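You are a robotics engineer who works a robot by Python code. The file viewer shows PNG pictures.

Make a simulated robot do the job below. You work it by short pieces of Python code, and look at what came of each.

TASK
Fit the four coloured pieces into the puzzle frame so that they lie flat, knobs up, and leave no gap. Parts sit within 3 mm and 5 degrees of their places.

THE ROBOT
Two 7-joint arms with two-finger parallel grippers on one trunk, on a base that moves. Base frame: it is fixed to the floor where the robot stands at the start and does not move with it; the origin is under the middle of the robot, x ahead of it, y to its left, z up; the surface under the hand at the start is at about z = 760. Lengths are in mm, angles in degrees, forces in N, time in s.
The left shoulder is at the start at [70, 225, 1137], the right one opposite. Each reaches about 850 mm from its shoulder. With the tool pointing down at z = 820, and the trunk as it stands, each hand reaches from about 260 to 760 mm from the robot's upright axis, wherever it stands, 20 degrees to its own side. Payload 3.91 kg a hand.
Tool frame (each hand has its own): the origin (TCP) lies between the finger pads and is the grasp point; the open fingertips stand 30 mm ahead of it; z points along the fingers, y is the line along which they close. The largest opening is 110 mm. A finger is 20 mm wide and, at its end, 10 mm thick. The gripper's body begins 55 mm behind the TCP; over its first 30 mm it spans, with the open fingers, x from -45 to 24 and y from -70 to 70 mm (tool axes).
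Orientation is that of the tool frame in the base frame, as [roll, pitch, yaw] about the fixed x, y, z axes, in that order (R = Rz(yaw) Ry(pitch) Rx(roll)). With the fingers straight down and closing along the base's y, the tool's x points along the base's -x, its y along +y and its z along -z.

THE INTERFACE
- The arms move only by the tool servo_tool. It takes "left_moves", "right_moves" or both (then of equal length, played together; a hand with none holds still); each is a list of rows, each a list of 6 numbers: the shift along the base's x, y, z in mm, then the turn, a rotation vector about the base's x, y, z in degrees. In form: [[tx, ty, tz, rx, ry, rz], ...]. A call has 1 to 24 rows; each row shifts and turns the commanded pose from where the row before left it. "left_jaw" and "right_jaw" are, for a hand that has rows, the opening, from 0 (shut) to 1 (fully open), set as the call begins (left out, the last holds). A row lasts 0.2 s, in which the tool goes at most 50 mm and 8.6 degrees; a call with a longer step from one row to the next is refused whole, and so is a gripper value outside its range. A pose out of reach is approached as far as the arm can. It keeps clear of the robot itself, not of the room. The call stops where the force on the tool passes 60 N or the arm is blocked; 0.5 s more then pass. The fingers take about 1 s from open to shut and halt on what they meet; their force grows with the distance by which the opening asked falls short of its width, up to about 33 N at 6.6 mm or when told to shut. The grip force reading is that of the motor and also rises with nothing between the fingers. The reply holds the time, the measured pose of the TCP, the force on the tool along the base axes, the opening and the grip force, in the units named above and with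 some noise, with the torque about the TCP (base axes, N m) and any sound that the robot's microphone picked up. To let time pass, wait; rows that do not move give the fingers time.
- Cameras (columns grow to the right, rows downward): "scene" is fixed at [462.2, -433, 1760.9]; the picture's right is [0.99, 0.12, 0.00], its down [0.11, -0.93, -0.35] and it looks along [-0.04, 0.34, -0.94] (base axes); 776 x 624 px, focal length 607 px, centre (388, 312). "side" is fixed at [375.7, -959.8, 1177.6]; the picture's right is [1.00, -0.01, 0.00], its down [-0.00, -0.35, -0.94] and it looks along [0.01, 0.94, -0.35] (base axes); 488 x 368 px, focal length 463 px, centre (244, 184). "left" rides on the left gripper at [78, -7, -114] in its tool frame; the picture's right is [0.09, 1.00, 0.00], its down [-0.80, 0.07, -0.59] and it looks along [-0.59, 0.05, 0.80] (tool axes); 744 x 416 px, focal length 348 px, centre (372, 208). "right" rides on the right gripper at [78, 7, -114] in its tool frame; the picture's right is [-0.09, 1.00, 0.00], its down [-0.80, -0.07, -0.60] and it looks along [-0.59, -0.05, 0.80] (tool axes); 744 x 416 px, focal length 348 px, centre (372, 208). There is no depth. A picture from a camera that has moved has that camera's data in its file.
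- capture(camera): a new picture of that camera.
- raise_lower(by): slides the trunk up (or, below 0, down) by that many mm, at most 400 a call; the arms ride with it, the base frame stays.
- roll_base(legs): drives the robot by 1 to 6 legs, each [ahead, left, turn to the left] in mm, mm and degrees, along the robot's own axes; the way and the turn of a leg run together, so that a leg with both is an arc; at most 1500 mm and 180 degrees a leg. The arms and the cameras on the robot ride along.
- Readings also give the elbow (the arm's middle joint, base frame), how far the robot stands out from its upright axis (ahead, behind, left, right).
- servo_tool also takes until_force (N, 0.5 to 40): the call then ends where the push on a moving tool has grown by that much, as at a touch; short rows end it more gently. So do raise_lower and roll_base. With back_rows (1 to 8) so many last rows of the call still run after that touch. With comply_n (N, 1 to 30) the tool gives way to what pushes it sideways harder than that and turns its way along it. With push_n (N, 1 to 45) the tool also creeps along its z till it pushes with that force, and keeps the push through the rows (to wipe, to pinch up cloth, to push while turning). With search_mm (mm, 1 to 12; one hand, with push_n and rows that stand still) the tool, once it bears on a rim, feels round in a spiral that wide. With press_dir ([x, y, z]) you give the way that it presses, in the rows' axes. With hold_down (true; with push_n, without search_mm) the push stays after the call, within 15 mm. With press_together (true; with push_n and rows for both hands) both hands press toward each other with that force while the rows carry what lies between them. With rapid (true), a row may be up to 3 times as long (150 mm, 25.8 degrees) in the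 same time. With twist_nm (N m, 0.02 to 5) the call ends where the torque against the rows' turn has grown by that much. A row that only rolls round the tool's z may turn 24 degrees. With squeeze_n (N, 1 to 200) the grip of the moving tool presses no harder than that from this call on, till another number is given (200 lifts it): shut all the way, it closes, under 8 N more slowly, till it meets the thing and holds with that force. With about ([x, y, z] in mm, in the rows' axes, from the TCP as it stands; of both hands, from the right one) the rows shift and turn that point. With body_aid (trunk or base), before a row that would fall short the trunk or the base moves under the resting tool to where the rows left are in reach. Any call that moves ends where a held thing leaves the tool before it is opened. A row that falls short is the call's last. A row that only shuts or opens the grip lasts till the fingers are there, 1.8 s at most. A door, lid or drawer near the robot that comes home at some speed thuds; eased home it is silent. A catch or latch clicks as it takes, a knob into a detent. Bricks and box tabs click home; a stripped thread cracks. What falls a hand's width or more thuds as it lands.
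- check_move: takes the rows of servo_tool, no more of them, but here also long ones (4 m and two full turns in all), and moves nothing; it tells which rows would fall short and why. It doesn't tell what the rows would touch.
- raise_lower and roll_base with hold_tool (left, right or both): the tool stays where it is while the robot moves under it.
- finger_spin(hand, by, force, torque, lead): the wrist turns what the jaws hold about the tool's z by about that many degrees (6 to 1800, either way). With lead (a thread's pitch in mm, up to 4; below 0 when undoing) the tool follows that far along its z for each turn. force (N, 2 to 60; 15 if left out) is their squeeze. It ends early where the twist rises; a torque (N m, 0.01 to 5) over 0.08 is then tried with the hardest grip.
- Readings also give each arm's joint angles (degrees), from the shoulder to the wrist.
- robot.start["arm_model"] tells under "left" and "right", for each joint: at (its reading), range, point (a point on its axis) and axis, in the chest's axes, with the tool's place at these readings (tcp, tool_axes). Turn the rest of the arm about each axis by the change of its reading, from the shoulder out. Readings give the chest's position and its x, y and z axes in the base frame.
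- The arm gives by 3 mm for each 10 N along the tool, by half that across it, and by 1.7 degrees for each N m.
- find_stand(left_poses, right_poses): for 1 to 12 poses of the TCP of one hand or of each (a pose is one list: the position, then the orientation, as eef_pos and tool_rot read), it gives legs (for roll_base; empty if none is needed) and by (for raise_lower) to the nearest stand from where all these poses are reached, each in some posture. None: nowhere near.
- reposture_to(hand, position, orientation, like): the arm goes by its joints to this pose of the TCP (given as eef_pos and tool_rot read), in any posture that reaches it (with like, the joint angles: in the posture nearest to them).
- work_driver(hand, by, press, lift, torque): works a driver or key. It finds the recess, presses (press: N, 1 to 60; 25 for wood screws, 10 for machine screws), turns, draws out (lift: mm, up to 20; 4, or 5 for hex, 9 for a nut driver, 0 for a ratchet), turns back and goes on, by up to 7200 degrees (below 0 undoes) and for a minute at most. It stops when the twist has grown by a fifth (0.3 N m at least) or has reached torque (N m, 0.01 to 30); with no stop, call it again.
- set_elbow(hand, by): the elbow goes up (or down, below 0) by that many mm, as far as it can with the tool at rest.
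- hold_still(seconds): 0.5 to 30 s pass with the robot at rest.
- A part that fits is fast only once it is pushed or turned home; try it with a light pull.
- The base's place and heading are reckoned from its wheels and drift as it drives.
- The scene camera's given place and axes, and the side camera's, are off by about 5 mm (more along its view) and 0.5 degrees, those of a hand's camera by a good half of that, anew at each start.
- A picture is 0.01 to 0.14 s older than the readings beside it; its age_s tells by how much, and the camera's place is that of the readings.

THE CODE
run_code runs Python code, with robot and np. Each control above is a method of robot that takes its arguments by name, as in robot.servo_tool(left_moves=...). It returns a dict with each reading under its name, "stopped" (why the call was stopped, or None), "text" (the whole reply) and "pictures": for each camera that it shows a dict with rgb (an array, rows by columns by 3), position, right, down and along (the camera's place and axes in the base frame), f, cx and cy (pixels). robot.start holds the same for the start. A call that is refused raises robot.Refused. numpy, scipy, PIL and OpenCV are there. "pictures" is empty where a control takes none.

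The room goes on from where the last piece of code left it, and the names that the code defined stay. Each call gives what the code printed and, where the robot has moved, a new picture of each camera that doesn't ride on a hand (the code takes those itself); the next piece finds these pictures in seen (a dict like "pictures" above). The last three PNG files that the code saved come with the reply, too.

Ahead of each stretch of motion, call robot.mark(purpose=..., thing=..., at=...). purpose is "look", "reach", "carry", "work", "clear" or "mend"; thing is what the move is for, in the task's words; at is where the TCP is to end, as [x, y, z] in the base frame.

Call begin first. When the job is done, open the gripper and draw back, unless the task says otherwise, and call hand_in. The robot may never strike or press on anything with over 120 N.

Request:
begin()

```text
The code runs in /workdir/runs/start0.
clock: 0.0
left_eef_pos: [546.3, 103.7, 1108.8]
left_tool_rot: [179.9, 0.0, 180.0]
left_wrist_force: [0.2, -0.1, 0.4]
left_torque: [0.04, 0.0, 0.01]
left_width: 109.8
left_grip_force: 0.1
left_joint angles: [137.5, 8.5, -127.8, 70.4, -83.7, 52.7, 138.5]
left_elbow: [282.5, 254.7, 1351.4]
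right_eef_pos: [368.5, -245.5, 1091.3]
right_tool_rot: [-180.0, -0.1, 180.0]
right_wrist_force: [0.9, -0.2, -0.2]
right_torque: [-0.01, -0.02, 0.01]
right_width: 109.9
right_grip_force: 0.1
right_joint angles: [-7.5, 137.6, 36.0, 123.4, -75.1, 50.1, 149.6]
right_elbow: [114.2, -417.5, 1363.7]
trunk travel left (down, up): [-632.0, 308.0]
robot x, y, heading: [1.4, 1.1, 0.3]
stands out: [598.0, 265.0, 332.0, 497.0]
chest position: [4.2, -0.9, 1135.9]
chest axes: [[1.0, 0.0, -0.0037], [0.0, 1.0, 0.0009], [0.0037, -0.0009, 1.0]]
at 0 s; pictures: scene, side
```

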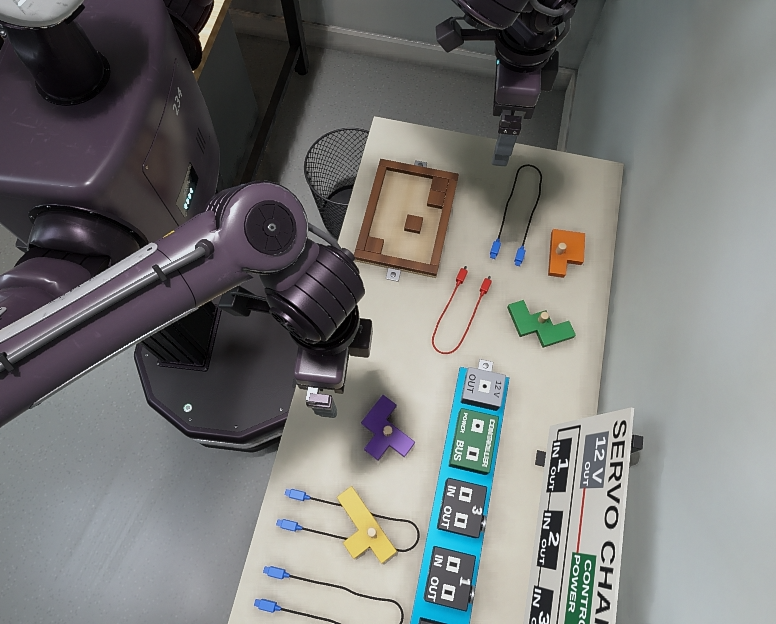

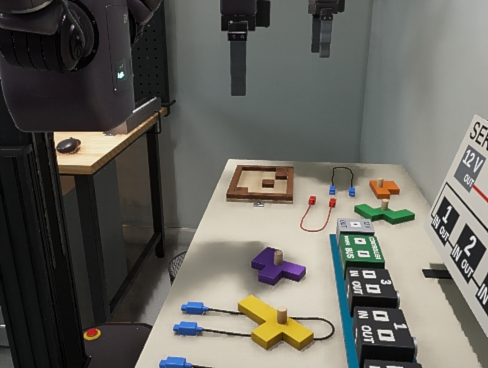

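```python
from PIL import Image
import cv2
print(robot.start.keys())
P={}
for c in ['scene','side','left','right']:
    r=robot.capture(camera=c)
    P[c]=r['pictures'][c]
    print(c,{k:v for k,v in P[c].items() if k!='rgb'})
    Image.fromarray(P[c]['rgb']).save(f'{c}0.png')
def crop(p,box,s,name):
    im=Image.fromarray(p['rgb']).crop(box)
    im=im.resize((im.width*s,im.height*s),Image.BICUBIC); im.save(name)
crop(P['scene'],(340,140,620,370),4,'c1.png')
print(robot.start['arm_model'])
```

```text
dict_keys(['stopped', 'text', 'clock', 'left_eef_pos', 'left_tool_rot', 'left_wrist_force', 'left_torque', 'left_width', 'left_grip_force', 'left_joint angles', 'left_elbow', 'right_eef_pos', 'right_tool_rot', 'right_wrist_force', 'right_torque', 'right_width', 'right_grip_force', 'right_joint angles', 'right_elbow', 'trunk travel left (down, up)', 'robot x, y, heading', 'stands out', 'chest position', 'chest axes', 'pictures', 'arm_model'])
scene {'position': array([ 462.2, -433. , 1760.9]), 'right': array([0.9927, 0.121 , 0.    ]), 'down': array([ 0.1135, -0.9311, -0.3467]), 'along': array([-0.0419,  0.3441, -0.938 ]), 'f': 606.8, 'cx': 388.0, 'cy': 312.0, 'age_s': 0.101}
side {'position': array([ 375.7, -959.8, 1177.6]), 'right': array([ 1.    , -0.0081,  0.    ]), 'down': array([-0.0029, -0.3541, -0.9352]), 'along': array([ 0.0075,  0.9352, -0.3542]), 'f': 462.6, 'cx': 244.0, 'cy': 184.0, 'age_s': 0.101}
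left {'position': array([ 468. ,   97.5, 1223.4]), 'right': array([-0.0871,  0.9962,  0.0016]), 'down': array([0.8012, 0.069 , 0.5944]), 'along': array([ 0.592 ,  0.0531, -0.8042]), 'f': 348.4, 'cx': 372.0, 'cy': 208.0, 'age_s': 0.084}
right {'position': array([ 290.5, -239.4, 1206.1]), 'right': array([ 8.760e-02,  9.962e-01, -4.000e-04]), 'down': array([ 0.802 , -0.0703,  0.5931]), 'along': array([ 0.5909, -0.0523, -0.8051]), 'f': 348.4, 'cx': 372.0, 'cy': 208.0, 'age_s': 0.076}
{'left': {'at': [137.5, 8.5, -127.78, 70.41, -83.7, 52.7, 138.5], 'range': [[-66.0, 170.0], [-23.0, 147.0], [-147.0, 147.0], [2.0, 144.0], [-84.0, 84.0], [-115.0, 115.0], [-172.0, 172.0]], 'point': [[65.8, 156.0, 0.3], [65.8, 226.0, 0.2], [125.7, 239.4, 66.1], [276.1, 255.0, 213.2], [491.5, 67.2, 211.7], [536.5, 106.7, 166.6], [536.8, 106.6, 111.6]], 'axis': [[0.0, -1.0, 0.0009], [-0.7398, 0.0006, 0.6729], [-0.6655, -0.1485, -0.7315], [0.5237, 0.6054, -0.5994], [-0.4487, -0.4021, -0.7981], [-0.6623, 0.7492, -0.0051], [-0.0066, 0.0009, 1.0]], 'slides': [False, False, False, False, False, False, False], 'tcp': [537.7, 106.5, -23.4], 'tool_axes': [[-1.0, 0.0003, -0.0066], [0.0003, 1.0, -0.0009], [0.0066, -0.0009, -1.0]]}, 'right': {'at': [-7.52, 137.63, 35.96, 123.36, -75.05, 50.15, 149.6], 'range': [[-66.0, 170.0], [-23.0, 147.0], [-147.0, 147.0], [2.0, 144.0], [-84.0, 84.0], [-115.0, 115.0], [-172.0, 172.0]], 'point': [[65.8, -154.0, 0.6], [65.8, -224.0, 0.6], [74.3, -284.6, 66.6], [111.1, -417.3, 226.5], [310.4, -214.9, 195.8], [360.4, -244.1, 148.0], [360.7, -244.1, 93.0]], 'axis': [[0.0, -1.0, 0.0009], [-0.9919, 0.0001, 0.1272], [0.094, -0.6732, 0.7335], [-0.5131, 0.5986, 0.6152], [0.5477, -0.3235, 0.7716], [0.5062, 0.8624, 0.0023], [0.0065, -0.0012, -1.0]], 'slides': [False, False, False, False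, False, False, False], 'tcp': [361.6, -244.3, -42.0], 'tool_axes': [[-1.0, 0.0002, -0.0065], [0.0002, 1.0, -0.0012], [0.0065, -0.0012, -1.0]]}}
at 0 s; pictures: left0.png, right0.png, c1.png
```

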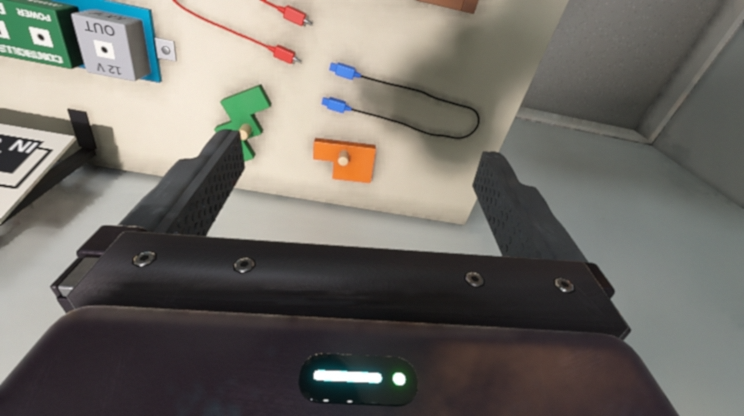

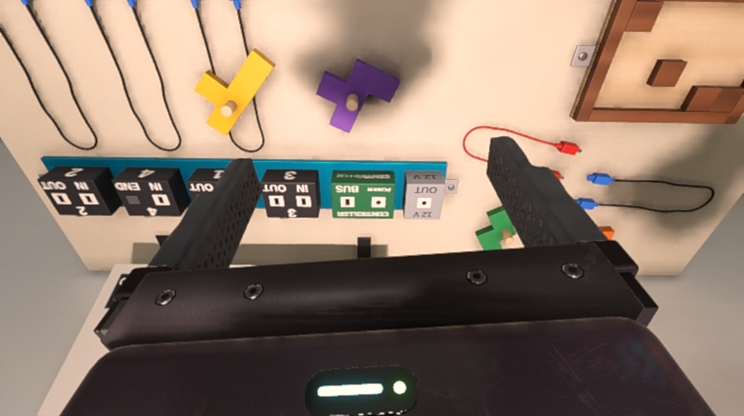

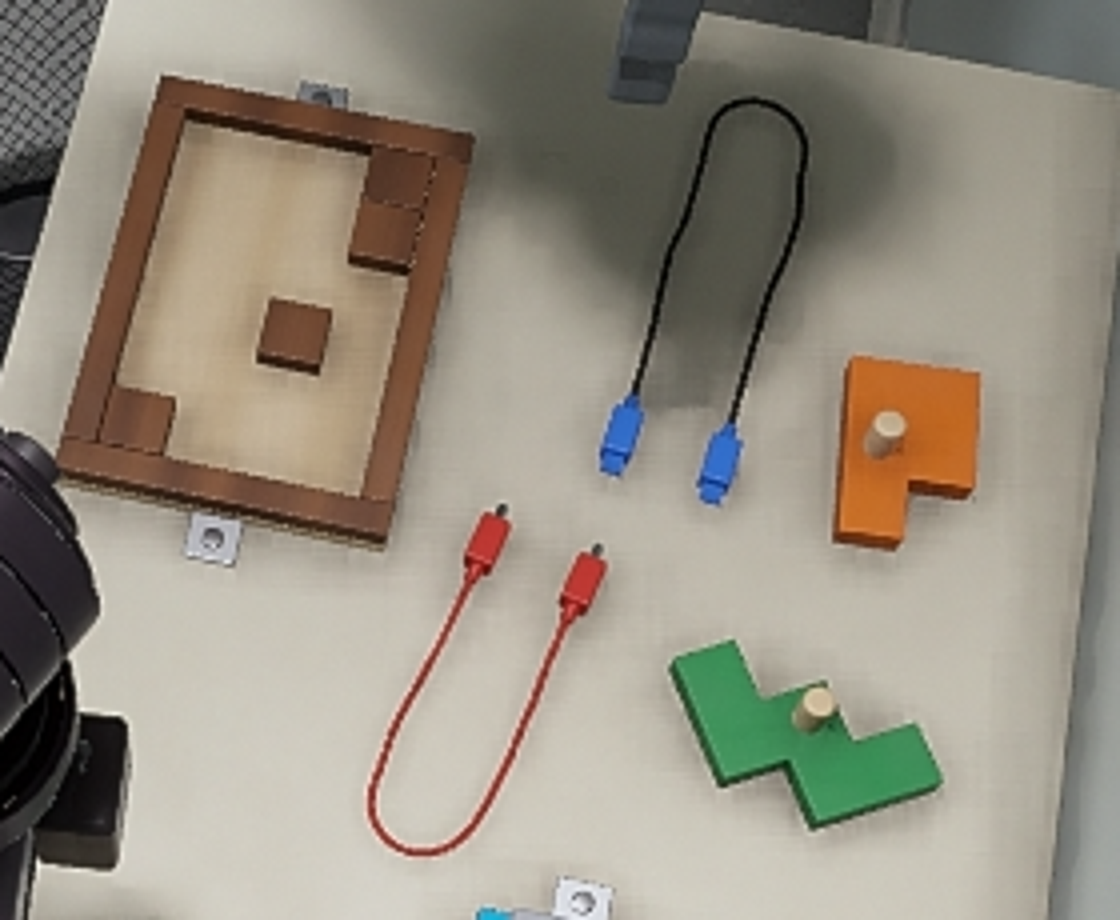

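```python
def proj(p,X):
    X=np.asarray(X,float)-p['position']
    z=X@p['along']
    return np.stack([p['cx']+p['f']*(X@p['right'])/z,p['cy']+p['f']*(X@p['down'])/z],-1)
def ray(p,uv):
    uv=np.asarray(uv,float)
    return p['along']+((uv[...,0:1]-p['cx'])/p['f'])*p['right']+((uv[...,1:2]-p['cy'])/p['f'])*p['down']
def back(p,uv,z):
    d=ray(p,uv); t=(z-p['position'][2])/d[...,2:3]
    return p['position']+t*d
def ortho(p,x0,x1,y0,y1,z,s,name=None,grid=50):
    # picture: right=+x, up=+y
    xs=x0+(np.arange(int((x1-x0)*s))+.5)/s; ys=y1-(np.arange(int((y1-y0)*s))+.5)/s
    X,Y=np.meshgrid(xs,ys)
    uv=proj(p,np.stack([X,Y,np.full_like(X,z)],-1)).astype(np.float32)-0.5
    im=cv2.remap(p['rgb'],uv[...,0],uv[...,1],cv2.INTER_CUBIC)
    if name:
        o=im.copy()
        if grid:
            for x in range(int(np.ceil(x0/grid))*grid,int(x1),grid):
                u=int((x-x0)*s); cv2.line(o,(u,0),(u,12),(255,0,0),1); cv2.putText(o,str(x),(u+2,24),0,0.45,(255,0,0),1)
                for y in range(int(np.ceil(y0/grid))*grid,int(y1),grid):
                    cv2.drawMarker(o,(u,int((y1-y)*s)),(255,0,0),cv2.MARKER_CROSS,7,1)
            for y in range(int(np.ceil(y0/grid))*grid,int(y1),grid):
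                v=int((y1-y)*s); cv2.line(o,(0,v),(12,v),(255,0,0),1); cv2.putText(o,str(y),(14,v+4),0,0.45,(255,0,0),1)
        Image.fromarray(o).save(name)
    return im
ortho(P['scene'],320,800,-150,250,772,2.5,'o1.png');
ortho(P['scene'],330,600,-500,-180,772,3,'o2.png');
ortho(P['right'],330,800,-500,250,772,1.6,'o3.png');
```

```text
at 0 s; pictures: o1.png, o2.png, o3.png
```

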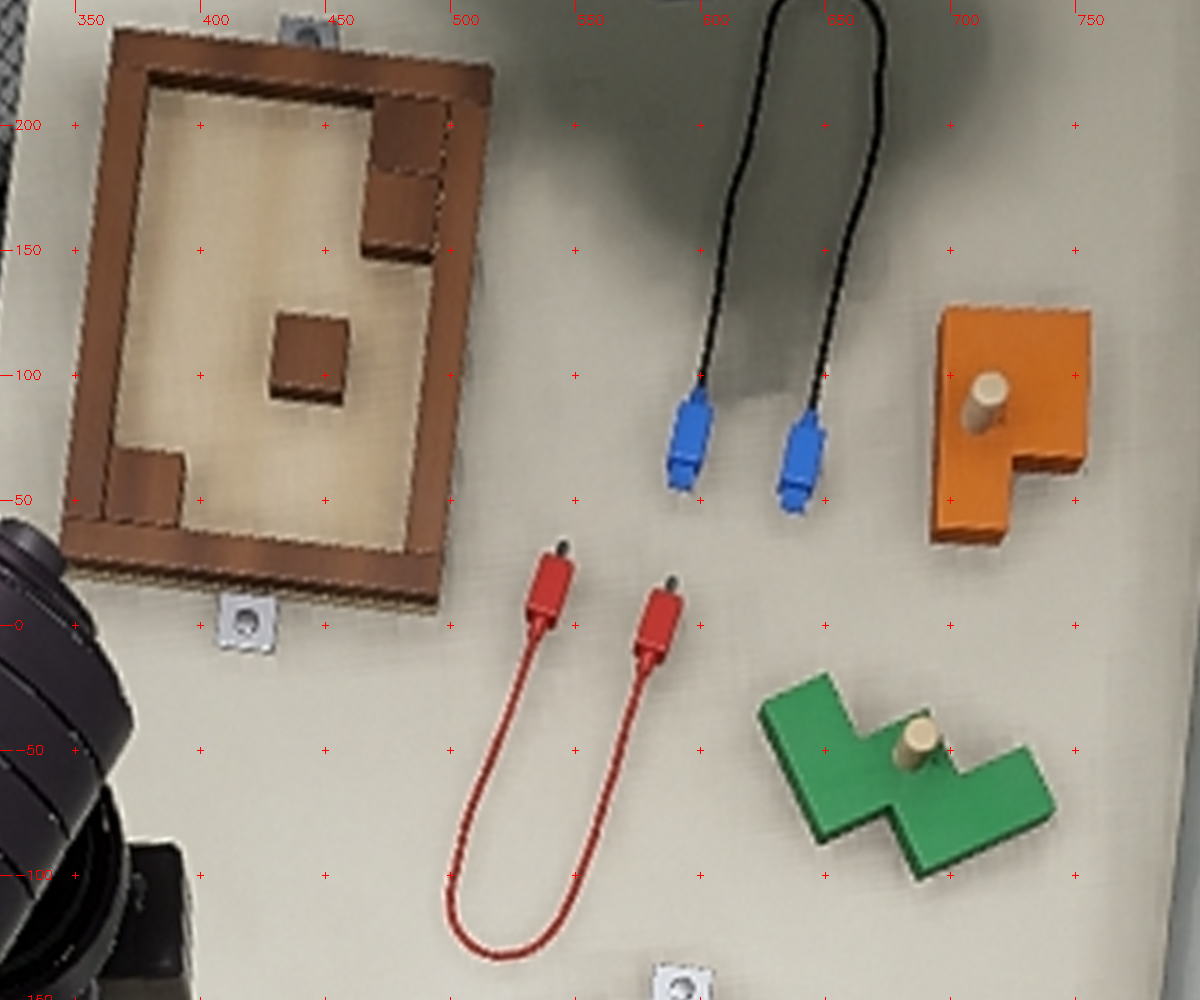

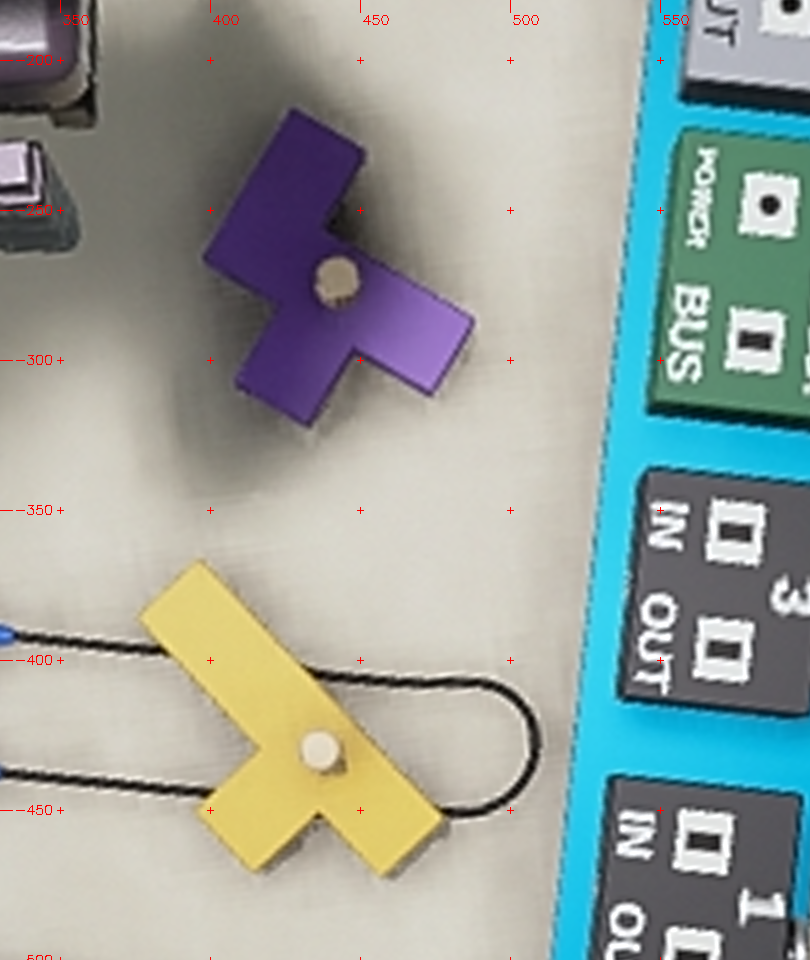

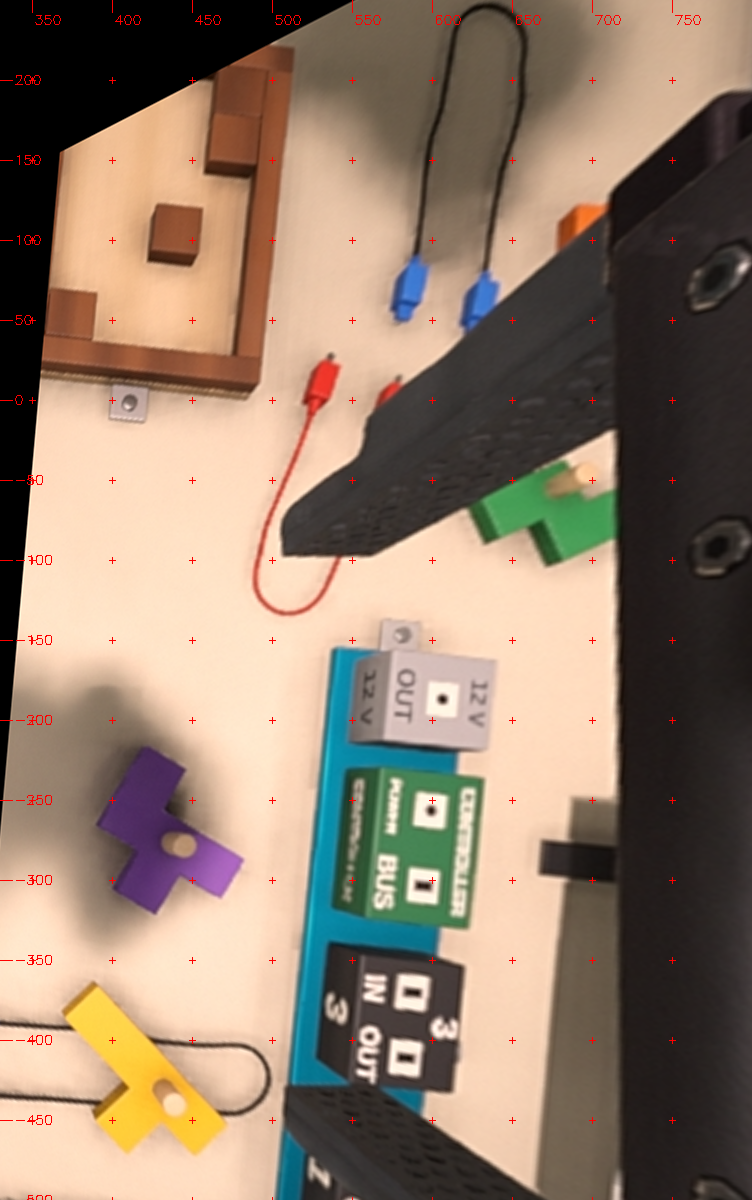

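```python
shapes={'orange':[(0,0),(0,-1),(0,1),(1,0),(1,1)],'green':[(0,0),(-1,0),(-1,1),(0,-1),(1,-1)],
'purple':[(0,0),(1,0),(0,-1),(-1,0),(-1,1)],'yellow':[(0,0),(1,0),(-1,0),(-2,0),(0,-1)]}
free={(i,j) for i in range(4) for j in range(6)}-{(0,0),(2,2),(3,4),(3,5)}
def rot(c,k):
    for _ in range(k): c=[(-y,x) for x,y in c]
    return c
sols=[]
def rec(names,fr,acc):
    if not names: sols.append(acc);return
    n=names[0]
    for k in range(4):
        for (i,j) in fr:
            cs={(i+x,j+y) for x,y in rot(shapes[n],k)}
            if cs<=fr: rec(names[1:],fr-cs,acc+[(n,k,(i,j),cs)])
rec(list(shapes),free,[])
for s in sols:
    print([(n,k*90,c) for n,k,c,_ in s])
    for j in range(5,-1,-1): print(' '.join(next((n[0] for n,_,_,cs in s if (i,j) in cs),'#') for i in range(4)))
crop(P['side'],(200,230,350,360),7,'c1.png')
crop(P['side'],(215,150,425,235),6,'c2.png')
crop(P['left'],(200,70,400,200),6,'c3.png')
```

```text
[('orange', 270, (1, 5)), ('green', 0, (1, 1)), ('purple', 0, (1, 3)), ('yellow', 270, (3, 1))]
o o o #
p o o #
p p p y
g p # y
g g y y
# g g y
at 0 s; pictures: c1.png, c2.png, c3.png
```

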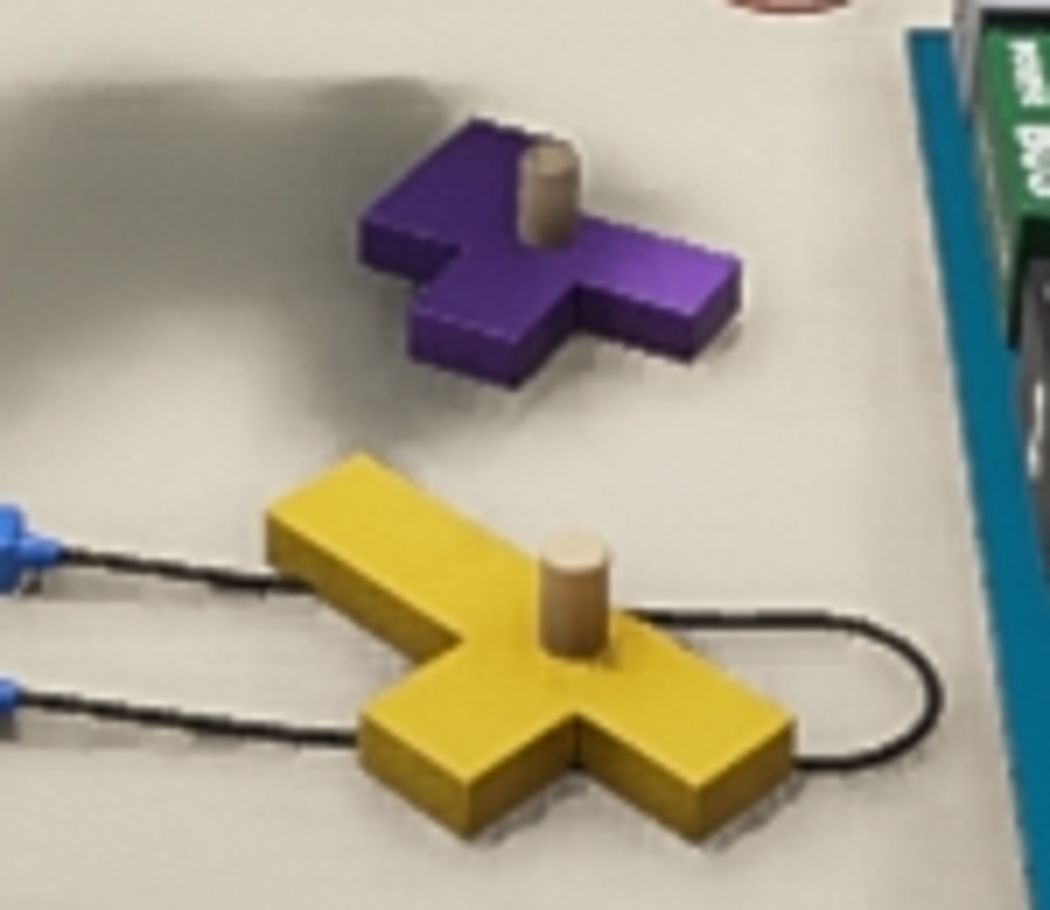

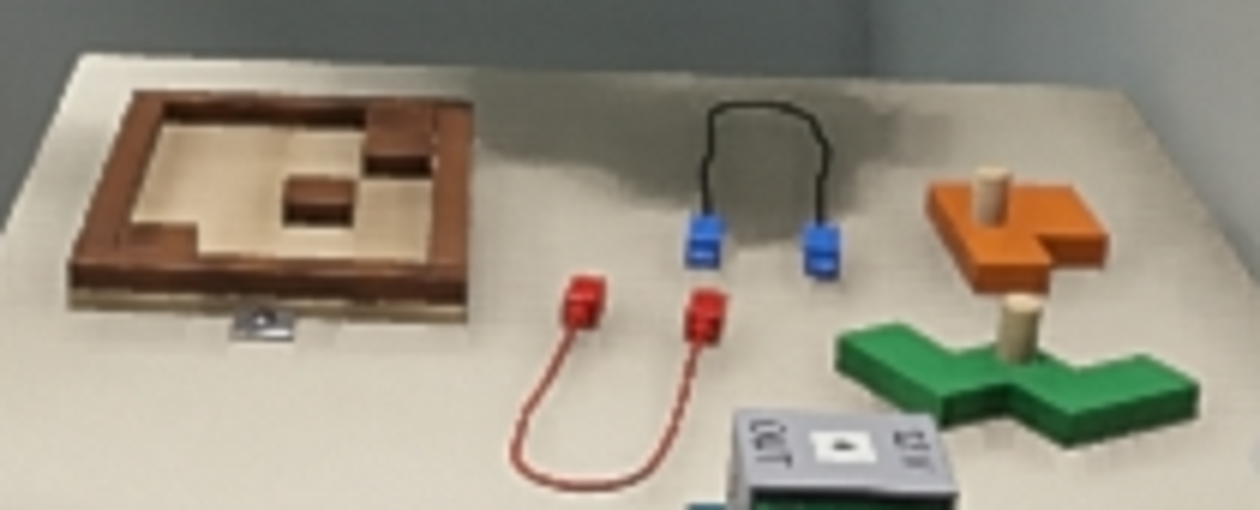

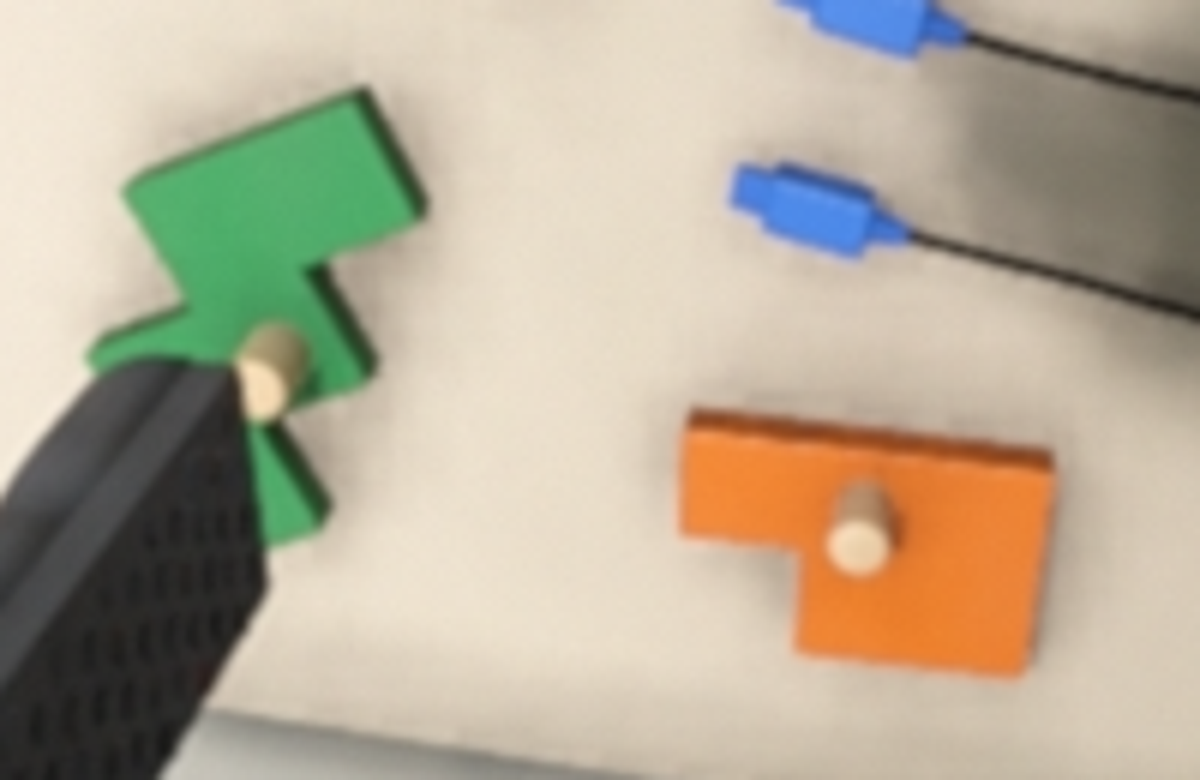

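```python
src=r'''
import numpy as np, cv2
from PIL import Image
from scipy.spatial.transform import Rotation as Ro
from scipy.optimize import least_squares
from scipy.ndimage import gaussian_filter1d, map_coordinates
RECT={'orange':[(0,0,-1,1),(0,1,0,1)],'green':[(-1,-1,0,1),(-1,0,0,0),(0,0,-1,0),(0,1,-1,-1)],
'purple':[(-1,1,0,0),(0,0,-1,0),(-1,-1,0,1)],'yellow':[(-2,1,0,0),(0,0,-1,0)]}
V={};PR={}
def par(k,v,s,m=None):
    V[k]=np.atleast_1d(np.array(v,float)); PR[k]=(V[k].copy() if m is None else np.atleast_1d(np.array(m,float)),np.ones(len(V[k]))*np.array(s,float))
def Rv(v): return cv2.Rodrigues(np.radians(np.array(v,float)))[0]
def Rz(a): return Rv([0,0,a])
def proj(p,X):
    X=np.asarray(X,float)-p['position']; z=X@p['along']
    return np.stack([p['cx']+p['f']*(X@p['right'])/z,p['cy']+p['f']*(X@p['down'])/z],-1)
def ray(p,uv):
    uv=np.asarray(uv,float)
    return p['along']+((uv[...,0:1]-p['cx'])/p['f'])*p['right']+((uv[...,1:2]-p['cy'])/p['f'])*p['down']
PIC={}
def cam(k,v=None):
    v=v or V; q=PIC[k]; p=q['p']
    M=q['M']; e=v['cam_'+q['cam']].copy()
    if 'n_'+k in v: e=e+v['n_'+k]
    M2=M@Rv(e[3:])
    return dict(rgb=p['rgb'],position=p['position']+M@e[:3],right=M2[:,0],down=M2[:,1],along=M2[:,2],f=p['f'],cx=p['cx'],cy=p['cy'])
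def addpic(k,c,p,objs,use=None):
    M=np.stack([p['right'],p['down'],p['along']],1); U,_,W=np.linalg.svd(M)
    q=dict(cam=c,p=p,objs=list(objs),use=list(use or objs),M=U@W,meas={})
    im=p['rgb'].astype(float); q['mask']=np.zeros(im.shape[:2],bool)
    if c in('left','right'):
        par('n_'+k,np.zeros(6),[.2,.2,.2,.04,.04,.04])
        b=cv2.GaussianBlur(im,(0,0),1)
        m=((b.max(2)<105)&(b.max(2)-b.min(2)<22)).astype(np.uint8)
        m=cv2.morphologyEx(m,cv2.MORPH_OPEN,np.ones((7,7),np.uint8))
        poly=[(40,290),(100,222),(610,262),(744,416),(0,416)] if c=='left' else [(704,290),(644,232),(125,268),(0,416),(744,416)]
        cv2.fillPoly(m,[np.array(poly)],1)
        n,l=cv2.connectedComponents(m); m=(l==l[410,372]).astype(np.uint8)
        q['mask']=cv2.dilate(m,np.ones((7,7),np.uint8))>0
    PIC[k]=q
def pose(o,v):
    a=v[o]  # x,y,dz,yaw,tiltx,tilty
    return Rv([a[4],a[5],0])@Rz(a[3]),np.array([a[0],a[1],v['zt'][0]+a[2]])
def boxes(o,v):
    c=v['c'][0]; n=o.split('_')[0]
    if n=='frame':
        e,w,fb,fh,gb,bh=v['fr']; X,Y=4*c+e,6*c+e; T=fb+fh
        B=[(-e-w,-e-w,fb,X+w,-e,T),(-e-w,Y,fb,X+w,Y+w,T),(-e-w,-e,fb,-e,Y,T),(X,-e,fb,X+w,Y,T),(-e-w,-e-w,0,X+w,Y+w,fb)]
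        T=T+bh
        B+=[(-e,-e,fb,c-gb,c-gb,T),(2*c+gb,2*c+gb,fb,3*c-gb,3*c-gb,T),(3*c+gb,4*c+gb,fb,X,Y,T)]
        return np.array(B)-np.array([2*c,3*c,0]*2)
    h=c/2-v['g'][0]
    return np.array([(a*c-h,d*c-h,0,b*c+h,e*c+h,v['t'][0]) for a,b,d,e in RECT[n]])
def pts(o,v,bi,u):
    B=boxes(o,v); R,T=pose(o,v); b=B[np.maximum(bi,0)]
    X=b[:,:3]+u*(b[:,3:]-b[:,:3])
    k=bi<0
    if k.any():
        r,h=v['knob']; X[k]=u[k]*[r,r,h]+[*v['ko_'+o.split('_')[0]],v['t'][0]]
    return X@R.T+T
def cast(p,uv,objs):
    D=ray(p,uv); N=len(D); best=np.full(N,1e9); ID=np.zeros(N,int)
    for oi,o in enumerate(objs):
        R,T=pose(o,V); O=(p['position']-T)@R; d0=D@R
        cr=np.linalg.norm(np.cross(d0,O),axis=1)/np.linalg.norm(d0,axis=1)
        ix=np.nonzero(cr<(140 if o=='frame' else 90))[0]
        if not len(ix): continue
        d=d0[ix]; bb=best[ix]; ii=ID[ix]
        for bi,b in enumerate(boxes(o,V)):
            t1=(b[:3]-O)/d; t2=(b[3:]-O)/d; tn=np.minimum(t1,t2); ax=tn.argmax(1); t=tn.max(1)
            h=(t<np.maximum(t1,t2).min(1))&(t<bb-1e-6)&(t>0)
            bb[h]=t[h]; ii[h]=(oi+1)*10+ax[h]+(3 if(o=='frame' and bi==4) else 0)
        if o!='frame':
            r,hh=V['knob']; Q=O-[*V['ko_'+o.split('_')[0]],V['t'][0]]
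            t=(hh-Q[2])/d[:,2]; h=(((Q[:2]+t[:,None]*d[:,:2])**2).sum(1)<r*r)&(t<bb); bb[h]=t[h]; ii[h]=(oi+1)*10+6
            A=(d[:,:2]**2).sum(1); Bq=d[:,:2]@Q[:2]; C=Q[:2]@Q[:2]-r*r; ds=Bq*Bq-A*C
            t=(-Bq-np.sqrt(np.maximum(ds,0)))/A; z=Q[2]+t*d[:,2]; h=(ds>0)&(z>0)&(z<hh)&(t<bb); bb[h]=t[h]; ii[h]=(oi+1)*10+7
        best[ix]=bb; ID[ix]=ii
    return best,ID
def samples(p,o,step):
    B=boxes(o,V); bi=[];U=[];U2=[]
    for i in range(len(B)):
        for ax in range(3):
            for a in(0,1):
                for b in(0,1):
                    u0=np.insert(np.array([a,b],float),ax,0); u1=np.insert(np.array([a,b],float),ax,1)
                    E=pts(o,V,np.array([i,i]),np.array([u0,u1]))
                    if ((E-p['position'])@p['along']).min()<20: continue
                    e=proj(p,E); L=np.linalg.norm(e[1]-e[0]); m=step/2+1.5
                    if L<2*m: continue
                    n=int((L-2*m)/step)+1
                    for s in .5+(np.arange(n)-(n-1)/2)*step/L:
                        bi.append(i);U.append(u0+s*(u1-u0));U2.append(u0+(s+1e-3)*(u1-u0))
    if o!='frame':
        R,T=pose(o,V); O=(p['position']-T)@R; a0=np.arctan2(O[1],O[0]); da=np.arccos(min(1,V['knob'][0]/np.hypot(*O[:2])))
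        for a in(a0-da,a0+da):
            for z in(.35,.65): bi.append(-1);U.append([np.cos(a),np.sin(a),z]);U2.append([np.cos(a),np.sin(a),z+.01])
        for a in a0+np.arange(6)*np.pi/3: bi.append(-2);U.append([np.cos(a),np.sin(a),1]);U2.append([np.cos(a+.01),np.sin(a+.01),1])
    return np.array(bi,int),np.array(U).reshape(-1,3),np.array(U2).reshape(-1,3)
BL={'scene':.55,'side':.6,'left':.9,'right':.9}
def measure(k,rng=2.,W=3.):
    q=PIC[k]; p=cam(k); im=p['rgb'].astype(float); H,Wd=im.shape[:2]; q['meas']={}
    for o in q['use']:
        dist=np.linalg.norm(pose(o,V)[1]-p['position']); step=float(np.clip(6*p['f']/dist,4,10))
        bi,U,U2=samples(p,o,step)
        if not len(bi): continue
        X=pts(o,V,bi,U); uv=proj(p,X); tg=proj(p,pts(o,V,bi,U2))-uv; tg/=np.linalg.norm(tg,axis=1)[:,None]+1e-12; nn=tg[:,::-1]*[1,-1]
        z=(X-p['position'])@p['along']; mg=W+rng+2
        ok=(z>20)&(uv[:,0]>mg)&(uv[:,0]<Wd-mg)&(uv[:,1]>mg)&(uv[:,1]<H-mg)
        ok&=cast(p,uv,q['objs'])[0]>z-np.where(bi==-1,4,.5)
        ix=np.nonzero(ok)[0]
        if not len(ix): continue
        s=np.arange(-60,60)*.1+.05
        IDs=cast(p,(uv[ix,None]+s[None,:,None]*nn[ix,None]).reshape(-1,2),q['objs'])[1].reshape(len(ix),-1)
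        s2=s[::5]; ends=[cast(p,(uv[ix,None]+sg*step/2*tg[ix,None]+s2[None,:,None]*nn[ix,None]).reshape(-1,2),q['objs'])[1].reshape(len(ix),-1) for sg in(-1,1)]
        out=[]; ds=np.arange(-rng,rng+.01,.05); sw=np.arange(-W,W+.01,.5)
        for j,i in enumerate(ix):
            I=IDs[j]
            if I[59]==I[60]: continue
            if bi[i]>=0 and max((e[j]!=I[::5])[5:-5].sum() for e in ends)>1: continue
            A=np.stack([np.interp(sw,s,gaussian_filter1d((I==f).astype(float),np.hypot(BL[q['cam']],.4)*10,mode='nearest')) for f in np.unique(I)],1)
            A=A[:,A.max(0)>.12]; A/=A.sum(1,keepdims=True); thin=A.shape[1]>2
            ta=np.linspace(-step/2,step/2,7) if bi[i]>=0 else np.array([-.7,0,.7])
            sp=np.arange(-W-rng,W+rng+.01,.25)
            G=uv[i]+sp[:,None,None]*nn[i]+ta[None,:,None]*tg[i]-.5
            if q['mask'][np.clip(G[...,1].round().astype(int),0,H-1),np.clip(G[...,0].round().astype(int),0,Wd-1)].any(): continue
            pr=np.stack([map_coordinates(im[...,c],[G[...,1],G[...,0]],order=1,mode='nearest').mean(1) for c in range(3)],1)
            Y=np.stack([np.interp(ds[:,None]+sw,sp,pr[:,c]) for c in range(3)],-1)
            Pm=np.eye(len(sw))-A@np.linalg.pinv(A)
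            E=(np.einsum('ab,dbc->dac',Pm,Y)**2).sum((1,2)); T=((Y-Y.mean(1,keepdims=True))**2).sum((1,2))
            sc=(E+30)/(T+30); m=sc.argmin()
            if m in(0,len(ds)-1) or sc[m]>.08 or T[m]/len(sw)<100: continue
            out.append((i,ds[m],(.15+2*np.sqrt(sc[m]))*(1.8 if thin else 1)*(1.5 if bi[i]<0 else 1)))
        if out:
            i=np.array([a[0] for a in out]); d=np.array([a[1] for a in out])
            q['meas'][o]=dict(bi=bi[i],U=U[i],uv=uv[i]+d[:,None]*nn[i],n=nn[i],s=np.array([a[2] for a in out]))
def rpic(k,v):
    p=cam(k,v); r=[((proj(p,pts(o,v,m['bi'],m['U']))-m['uv'])*m['n']).sum(1)/m['s'] for o,m in PIC[k]['meas'].items()]
    return np.concatenate(r) if r else np.zeros(0)
EXTRA=[]; SD={}
def solve(keys=None,pics=None,it=4):
    keys=keys or list(V); pics=pics or list(PIC); off={};n=0
    for k in keys: off[k]=n; n+=len(V[k])
    terms=[((lambda v,k=k:rpic(k,v)),['zt','c','g','t','fr','knob','cam_'+PIC[k]['cam'],'n_'+k]+list(PIC[k]['meas'])+['ko_'+o.split('_')[0] for o in PIC[k]['meas']],True) for k in pics]+[(f,d,False) for f,d in EXTRA]
    for _ in range(it):
        Hs=np.zeros((n,n)); g=np.zeros(n)
        for k in keys:
            i=np.arange(len(V[k]))+off[k]; Hs[i,i]+=1/PR[k][1]**2; g[i]+=(V[k]-PR[k][0])/PR[k][1]**2
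        for f,dep,rob in terms:
            r=np.atleast_1d(f(V))
            if not len(r): continue
            w=1/(1+(r/1.5)**2) if rob else np.ones(len(r)); J=[];ix=[]
            for k in dict.fromkeys(dep):
                if k not in off: continue
                for j in range(len(V[k])):
                    v=dict(V); v[k]=V[k].copy(); v[k][j]+=1e-3; J.append((np.atleast_1d(f(v))-r)/1e-3); ix.append(off[k]+j)
            if not ix: continue
            J=np.array(J); Hs[np.ix_(ix,ix)]+=(J*w)@J.T; g[ix]+=(J*w)@r
        C=np.linalg.inv(Hs); d=-C@g
        for k in keys: V[k]=V[k]+d[off[k]:off[k]+len(V[k])]; SD[k]=np.sqrt(np.diag(C))[off[k]:off[k]+len(V[k])]
def report(keys=None):
    for k in keys or V:
        if not k.startswith('n_') or keys: print(k,np.round(V[k],2).tolist(),'+-',np.round(SD.get(k,0),2).tolist())
def stats(pics=None):
    for k in pics or PIC:
        p=cam(k); print(k,{o:(len(m['s']),round(float(np.median(np.abs(((proj(p,pts(o,V,m['bi'],m['U']))-m['uv'])*m['n']).sum(1)))),2)) for o,m in PIC[k]['meas'].items()},np.round(V.get('n_'+k,0),2))
def overlay(k,box,s,name):
    q=PIC[k]; p=cam(k); im=np.array(Image.fromarray(p['rgb']).crop(box).resize(((box[2]-box[0])*s,(box[3]-box[1])*s),Image.BICUBIC))
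    for o in q['objs']:
        bi,U,_=samples(p,o,1.5)
        if not len(bi): continue
        X=pts(o,V,bi,U); uv=proj(p,X); z=(X-p['position'])@p['along']; ok=(cast(p,uv,q['objs'])[0]>z-1)&(z>20)
        for u in (uv[ok]-box[:2])*s:
            if 0<=u[0]<im.shape[1] and 0<=u[1]<im.shape[0]: im[int(u[1]),int(u[0])]=(0,255,255)
        if o in q['meas']:
            for u in (q['meas'][o]['uv']-box[:2])*s: cv2.circle(im,(int(u[0]),int(u[1])),1,(255,0,0),-1)
    Image.fromarray(im).save(name)
'''
open('fit.py','w').write(src); exec(src)
np.set_printoptions(suppress=True,precision=2,linewidth=160)
def snap(c,n=4):
    rs=[robot.capture(camera=c) for _ in range(n)]; ps=[r['pictures'][c] for r in rs]
    p=dict(ps[0]); p['rgb']=np.mean([q['rgb'] for q in ps],0).round().astype(np.uint8)
    for k in('position','right','down','along'): p[k]=np.mean([q[k] for q in ps],0)
    p['sd']=np.std([q['position'] for q in ps],0); p['r']=rs[-1]
    return p
par('zt',760,4);par('c',30,1);par('g',.6,.6);par('t',12,2);par('knob',[7,22],[1,4]);par('fr',[.5,15,6,12,.3,0],[.7,2,3,3,.7,.3])
for n in RECT: par('ko_'+n,[0,0],.3)
for c in('scene','side'): par('cam_'+c,np.zeros(6),[5,5,8,.5,.5,.5])
for c in('left','right'): par('cam_'+c,np.zeros(6),[3,3,4,.3,.3,.3])
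S=[30,30,.05,10,.05,.05]
par('frame',[429,123,0,-5.5,0,0],S);par('orange_0',[710,82,0,-2,0,0],S);par('green_0',[685,-53,0,27,0,0],S)
par('purple_0',[442,-277,0,-30,0,0],S);par('yellow_0',[437,-430,3,-47,0,0],[30,30,2,10,2,2])
cur=['frame','orange_0','green_0','purple_0','yellow_0']
for c in P:
    P[c]=snap(c); print(c,P[c]['sd']); addpic(c+'0',c,P[c],cur)
print(P['left']['r'].keys())
# hand-picked top corners for a first alignment
def corner(o,i,j,v):
    R,T=pose(o,v); c=v['c'][0]
    if o=='frame': return R@np.array([i*(2*c+v['fr'][0]+v['fr'][1]),j*(3*c+v['fr'][0]+v['fr'][1]),v['fr'][2]+v['fr'][3]])+T
    return R@np.array([i*c-np.sign(i)*.6,j*c-np.sign(j)*.6,v['t'][0]])+T
o1=lambda u,v:proj(P['scene'],[320+u/2.5,250-v/2.5,772]); o2=lambda u,v:proj(P['scene'],[330+u/3,-180-v/3,772]); o3=lambda u,v:proj(P['right'],[330+u/1.6,250-v/1.6,772])
s1=lambda u,v:np.array([200+u/7,230+v/7]); s2=lambda u,v:np.array([215+u/6,150+v/6]); l1=lambda u,v:np.array([200+u/6,70+v/6])
C=[('scene0','frame',-1,1,o1(114,29)),('scene0','frame',1,1,o1(494,66)),('scene0','frame',1,-1,o1(439,593)),
('scene0','orange_0',-.5,1.5,o1(944,306)),('scene0','orange_0',1.5,1.5,o1(1091,311)),('scene0','orange_0',.5,-1.5,o1(1008,530)),
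('scene0','green_0',-.5,1.5,o1(827,672)),('scene0','green_0',1.5,-1.5,o1(1057,809)),('scene0','green_0',1.5,-.5,o1(1028,745)),
('scene0','purple_0',-1.5,1.5,o2(292,107)),('scene0','purple_0',1.5,.5,o2(475,318)),('scene0','purple_0',.5,-1.5,o2(310,424)),
('scene0','yellow_0',-2.5,.5,o2(200,559)),('scene0','yellow_0',1.5,.5,o2(444,817)),('scene0','yellow_0',.5,-1.5,o2(256,872)),
('right0','frame',1,1,o3(294,47)),('right0','frame',1,-1,o3(260,384)),('right0','purple_0',-1.5,1.5,o3(147,745)),('right0','purple_0',1.5,.5,o3(244,859)),('right0','purple_0',.5,-1.5,o3(156,914)),
('right0','yellow_0',-2.5,.5,o3(97,986)),('right0','yellow_0',1.5,.5,o3(227,1124)),('right0','yellow_0',.5,-1.5,o3(128,1154)),
('side0','purple_0',-1.5,1.5,s1(474,118)),('side0','purple_0',1.5,.5,s1(741,259)),('side0','yellow_0',-2.5,.5,s1(360,452)),('side0','yellow_0',1.5,.5,s1(795,718)),('side0','yellow_0',.5,-1.5,s1(468,783)),
('side0','frame',-1,1,s2(135,90)),('side0','frame',1,1,s2(474,99)),('side0','frame',1,-1,s2(467,277)),('side0','frame',-1,-1,s2(68,260)),
('side0','orange_0',-.5,1.5,s2(927,183)),('side0','orange_0',1.5,1.5,s2(1073,185)),('side0','green_0',-.5,1.5,s2(902,322)),('side0','green_0',1.5,-1.5,s2(1199,384)),
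('left0','green_0',-1.5,-.5,l1(123,194)),('left0','green_0',-.5,1.5,l1(418,220)),('left0','orange_0',1.5,1.5,l1(1025,677)),('left0','orange_0',.5,-1.5,l1(680,534)),('left0','orange_0',1.5,-.5,l1(797,654))]
EXTRA.append((lambda v:np.concatenate([(proj(cam(k,v),corner(o,i,j,v))-uv)/.5 for k,o,i,j,uv in C]),list(V)))
solve(); print(np.abs(EXTRA[0][0](V)).max()); report(); EXTRA.clear()
for rng in(1.5,1,1):
    for k in PIC: measure(k,rng)
    solve()
print(); report(); stats()
overlay('scene0',(340,140,620,370),4,'c1.png');overlay('right0',(180,0,744,260),2,'c2.png');overlay('side0',(200,150,430,360),5,'c3.png')
```

```text
scene [0. 0. 0.]
side [0. 0. 0.]
left [0. 0. 0.]
right [0. 0. 0.]
dict_keys(['stopped', 'text', 'taken', 'pictures'])
1.6615600653224192
zt [758.98] +- [2.96]
c [29.89] +- [0.18]
g [0.6] +- [0.6]
t [11.84] +- [1.73]
knob [7.0, 22.0] +- [1.0, 4.0]
fr [0.55, 15.37, 5.78, 11.78, 0.3, 0.0] +- [0.66, 0.77, 2.38, 2.38, 0.7, 0.3]
ko_orange [0.0, 0.0] +- [0.3, 0.3]
ko_green [0.0, 0.0] +- [0.3, 0.3]
ko_purple [0.0, 0.0] +- [0.3, 0.3]
ko_yellow [0.0, 0.0] +- [0.3, 0.3]
cam_scene [-1.19, 0.28, 1.41, -0.01, -0.18, 0.42] +- [4.08, 3.9, 4.5, 0.22, 0.24, 0.2]
cam_side [2.36, 1.28, 4.56, -0.16, -0.3, -0.03] +- [3.21, 3.15, 5.0, 0.16, 0.19, 0.21]
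cam_left [0.67, 0.54, -1.04, 0.11, -0.03, -0.13] +- [2.61, 2.48, 2.82, 0.26, 0.26, 0.23]
cam_right [-0.97, 0.27, -1.11, 0.01, 0.02, 0.24] +- [2.29, 2.32, 2.56, 0.26, 0.18, 0.19]
frame [427.4, 121.27, -0.0, -6.19, -0.01, 0.0] +- [2.86, 3.26, 0.05, 0.24, 0.05, 0.05]
orange_0 [706.73, 79.28, 0.0, -2.33, -0.0, -0.0] +- [3.39, 3.0, 0.05, 0.48, 0.05, 0.05]
green_0 [678.75, -56.01, -0.0, 25.6, 0.0, -0.0] +- [3.14, 2.65, 0.05, 0.51, 0.05, 0.05]
purple_0 [437.52, -276.63, 0.0, -30.85, -0.0, -0.0] +- [2.46, 2.4, 0.05, 0.35, 0.05, 0.05]
yellow_0 [430.65, -430.69, 0.92, -46.72, -0.12, 0.39] +- [2.48, 2.76, 0.86, 0.29, 0.61, 0.72]

zt [760.18] +- [2.67]
c [29.88] +- [0.16]
g [0.63] +- [0.05]
t [12.69] +- [0.14]
knob [6.66, 21.94] +- [0.12, 0.33]
fr [0.68, 15.86, 8.63, 9.48, 0.16, 0.15] +- [0.12, 0.12, 0.24, 0.17, 0.07, 0.15]
ko_orange [-0.08, -0.17] +- [0.23, 0.23]
ko_green [0.01, 0.09] +- [0.25, 0.25]
ko_purple [0.09, -0.01] +- [0.22, 0.22]
ko_yellow [0.09, 0.01] +- [0.22, 0.2]
cam_scene [-3.11, 6.64, 3.49, 0.48, -0.11, 0.38] +- [2.58, 2.61, 4.13, 0.11, 0.13, 0.15]
cam_side [1.62, 2.1, 10.61, 0.07, -0.27, 0.04] +- [2.79, 2.35, 4.44, 0.05, 0.15, 0.07]
cam_left [2.9, 2.02, -1.09, 0.31, 0.06, -0.06] +- [2.45, 2.21, 2.25, 0.18, 0.2, 0.16]
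cam_right [-2.02, 0.2, -1.33, 0.07, 0.4, 0.4] +- [2.07, 1.91, 2.24, 0.09, 0.12, 0.14]
frame [426.57, 124.04, -0.01, -6.3, -0.01, 0.02] +- [2.39, 2.57, 0.05, 0.16, 0.04, 0.05]
orange_0 [705.49, 81.91, -0.0, -2.43, 0.01, -0.0] +- [2.86, 2.58, 0.05, 0.26, 0.05, 0.05]
green_0 [677.57, -52.89, 0.0, 24.49, 0.0, -0.01] +- [2.66, 2.27, 0.05, 0.22, 0.05, 0.05]
purple_0 [436.62, -274.38, 0.01, -30.74, 0.01, -0.01] +- [2.11, 2.08, 0.05, 0.21, 0.05, 0.05]
yellow_0 [429.67, -427.43, 0.36, -46.98, 0.09, 0.18] +- [2.15, 2.41, 0.26, 0.19, 0.24, 0.26]
scene0 {'frame': (311, 0.11), 'orange_0': (68, 0.1), 'green_0': (88, 0.09), 'purple_0': (75, 0.14), 'yellow_0': (27, 0.2)} 0
side0 {'frame': (119, 0.15), 'orange_0': (19, 0.11), 'green_0': (51, 0.09), 'purple_0': (45, 0.16), 'yellow_0': (53, 0.11)} 0
left0 {'frame': (9, 0.05), 'orange_0': (80, 0.18), 'green_0': (73, 0.1)} [ 0.01  0.01 -0.    0.01  0.   -0.  ]
right0 {'frame': (283, 0.11), 'orange_0': (1, 0.02), 'green_0': (27, 0.21), 'purple_0': (103, 0.15), 'yellow_0': (97, 0.1)} [-0.01  0.   -0.    0.    0.01  0.01]
at 0 s; pictures: c1.png, c2.png, c3.png
```

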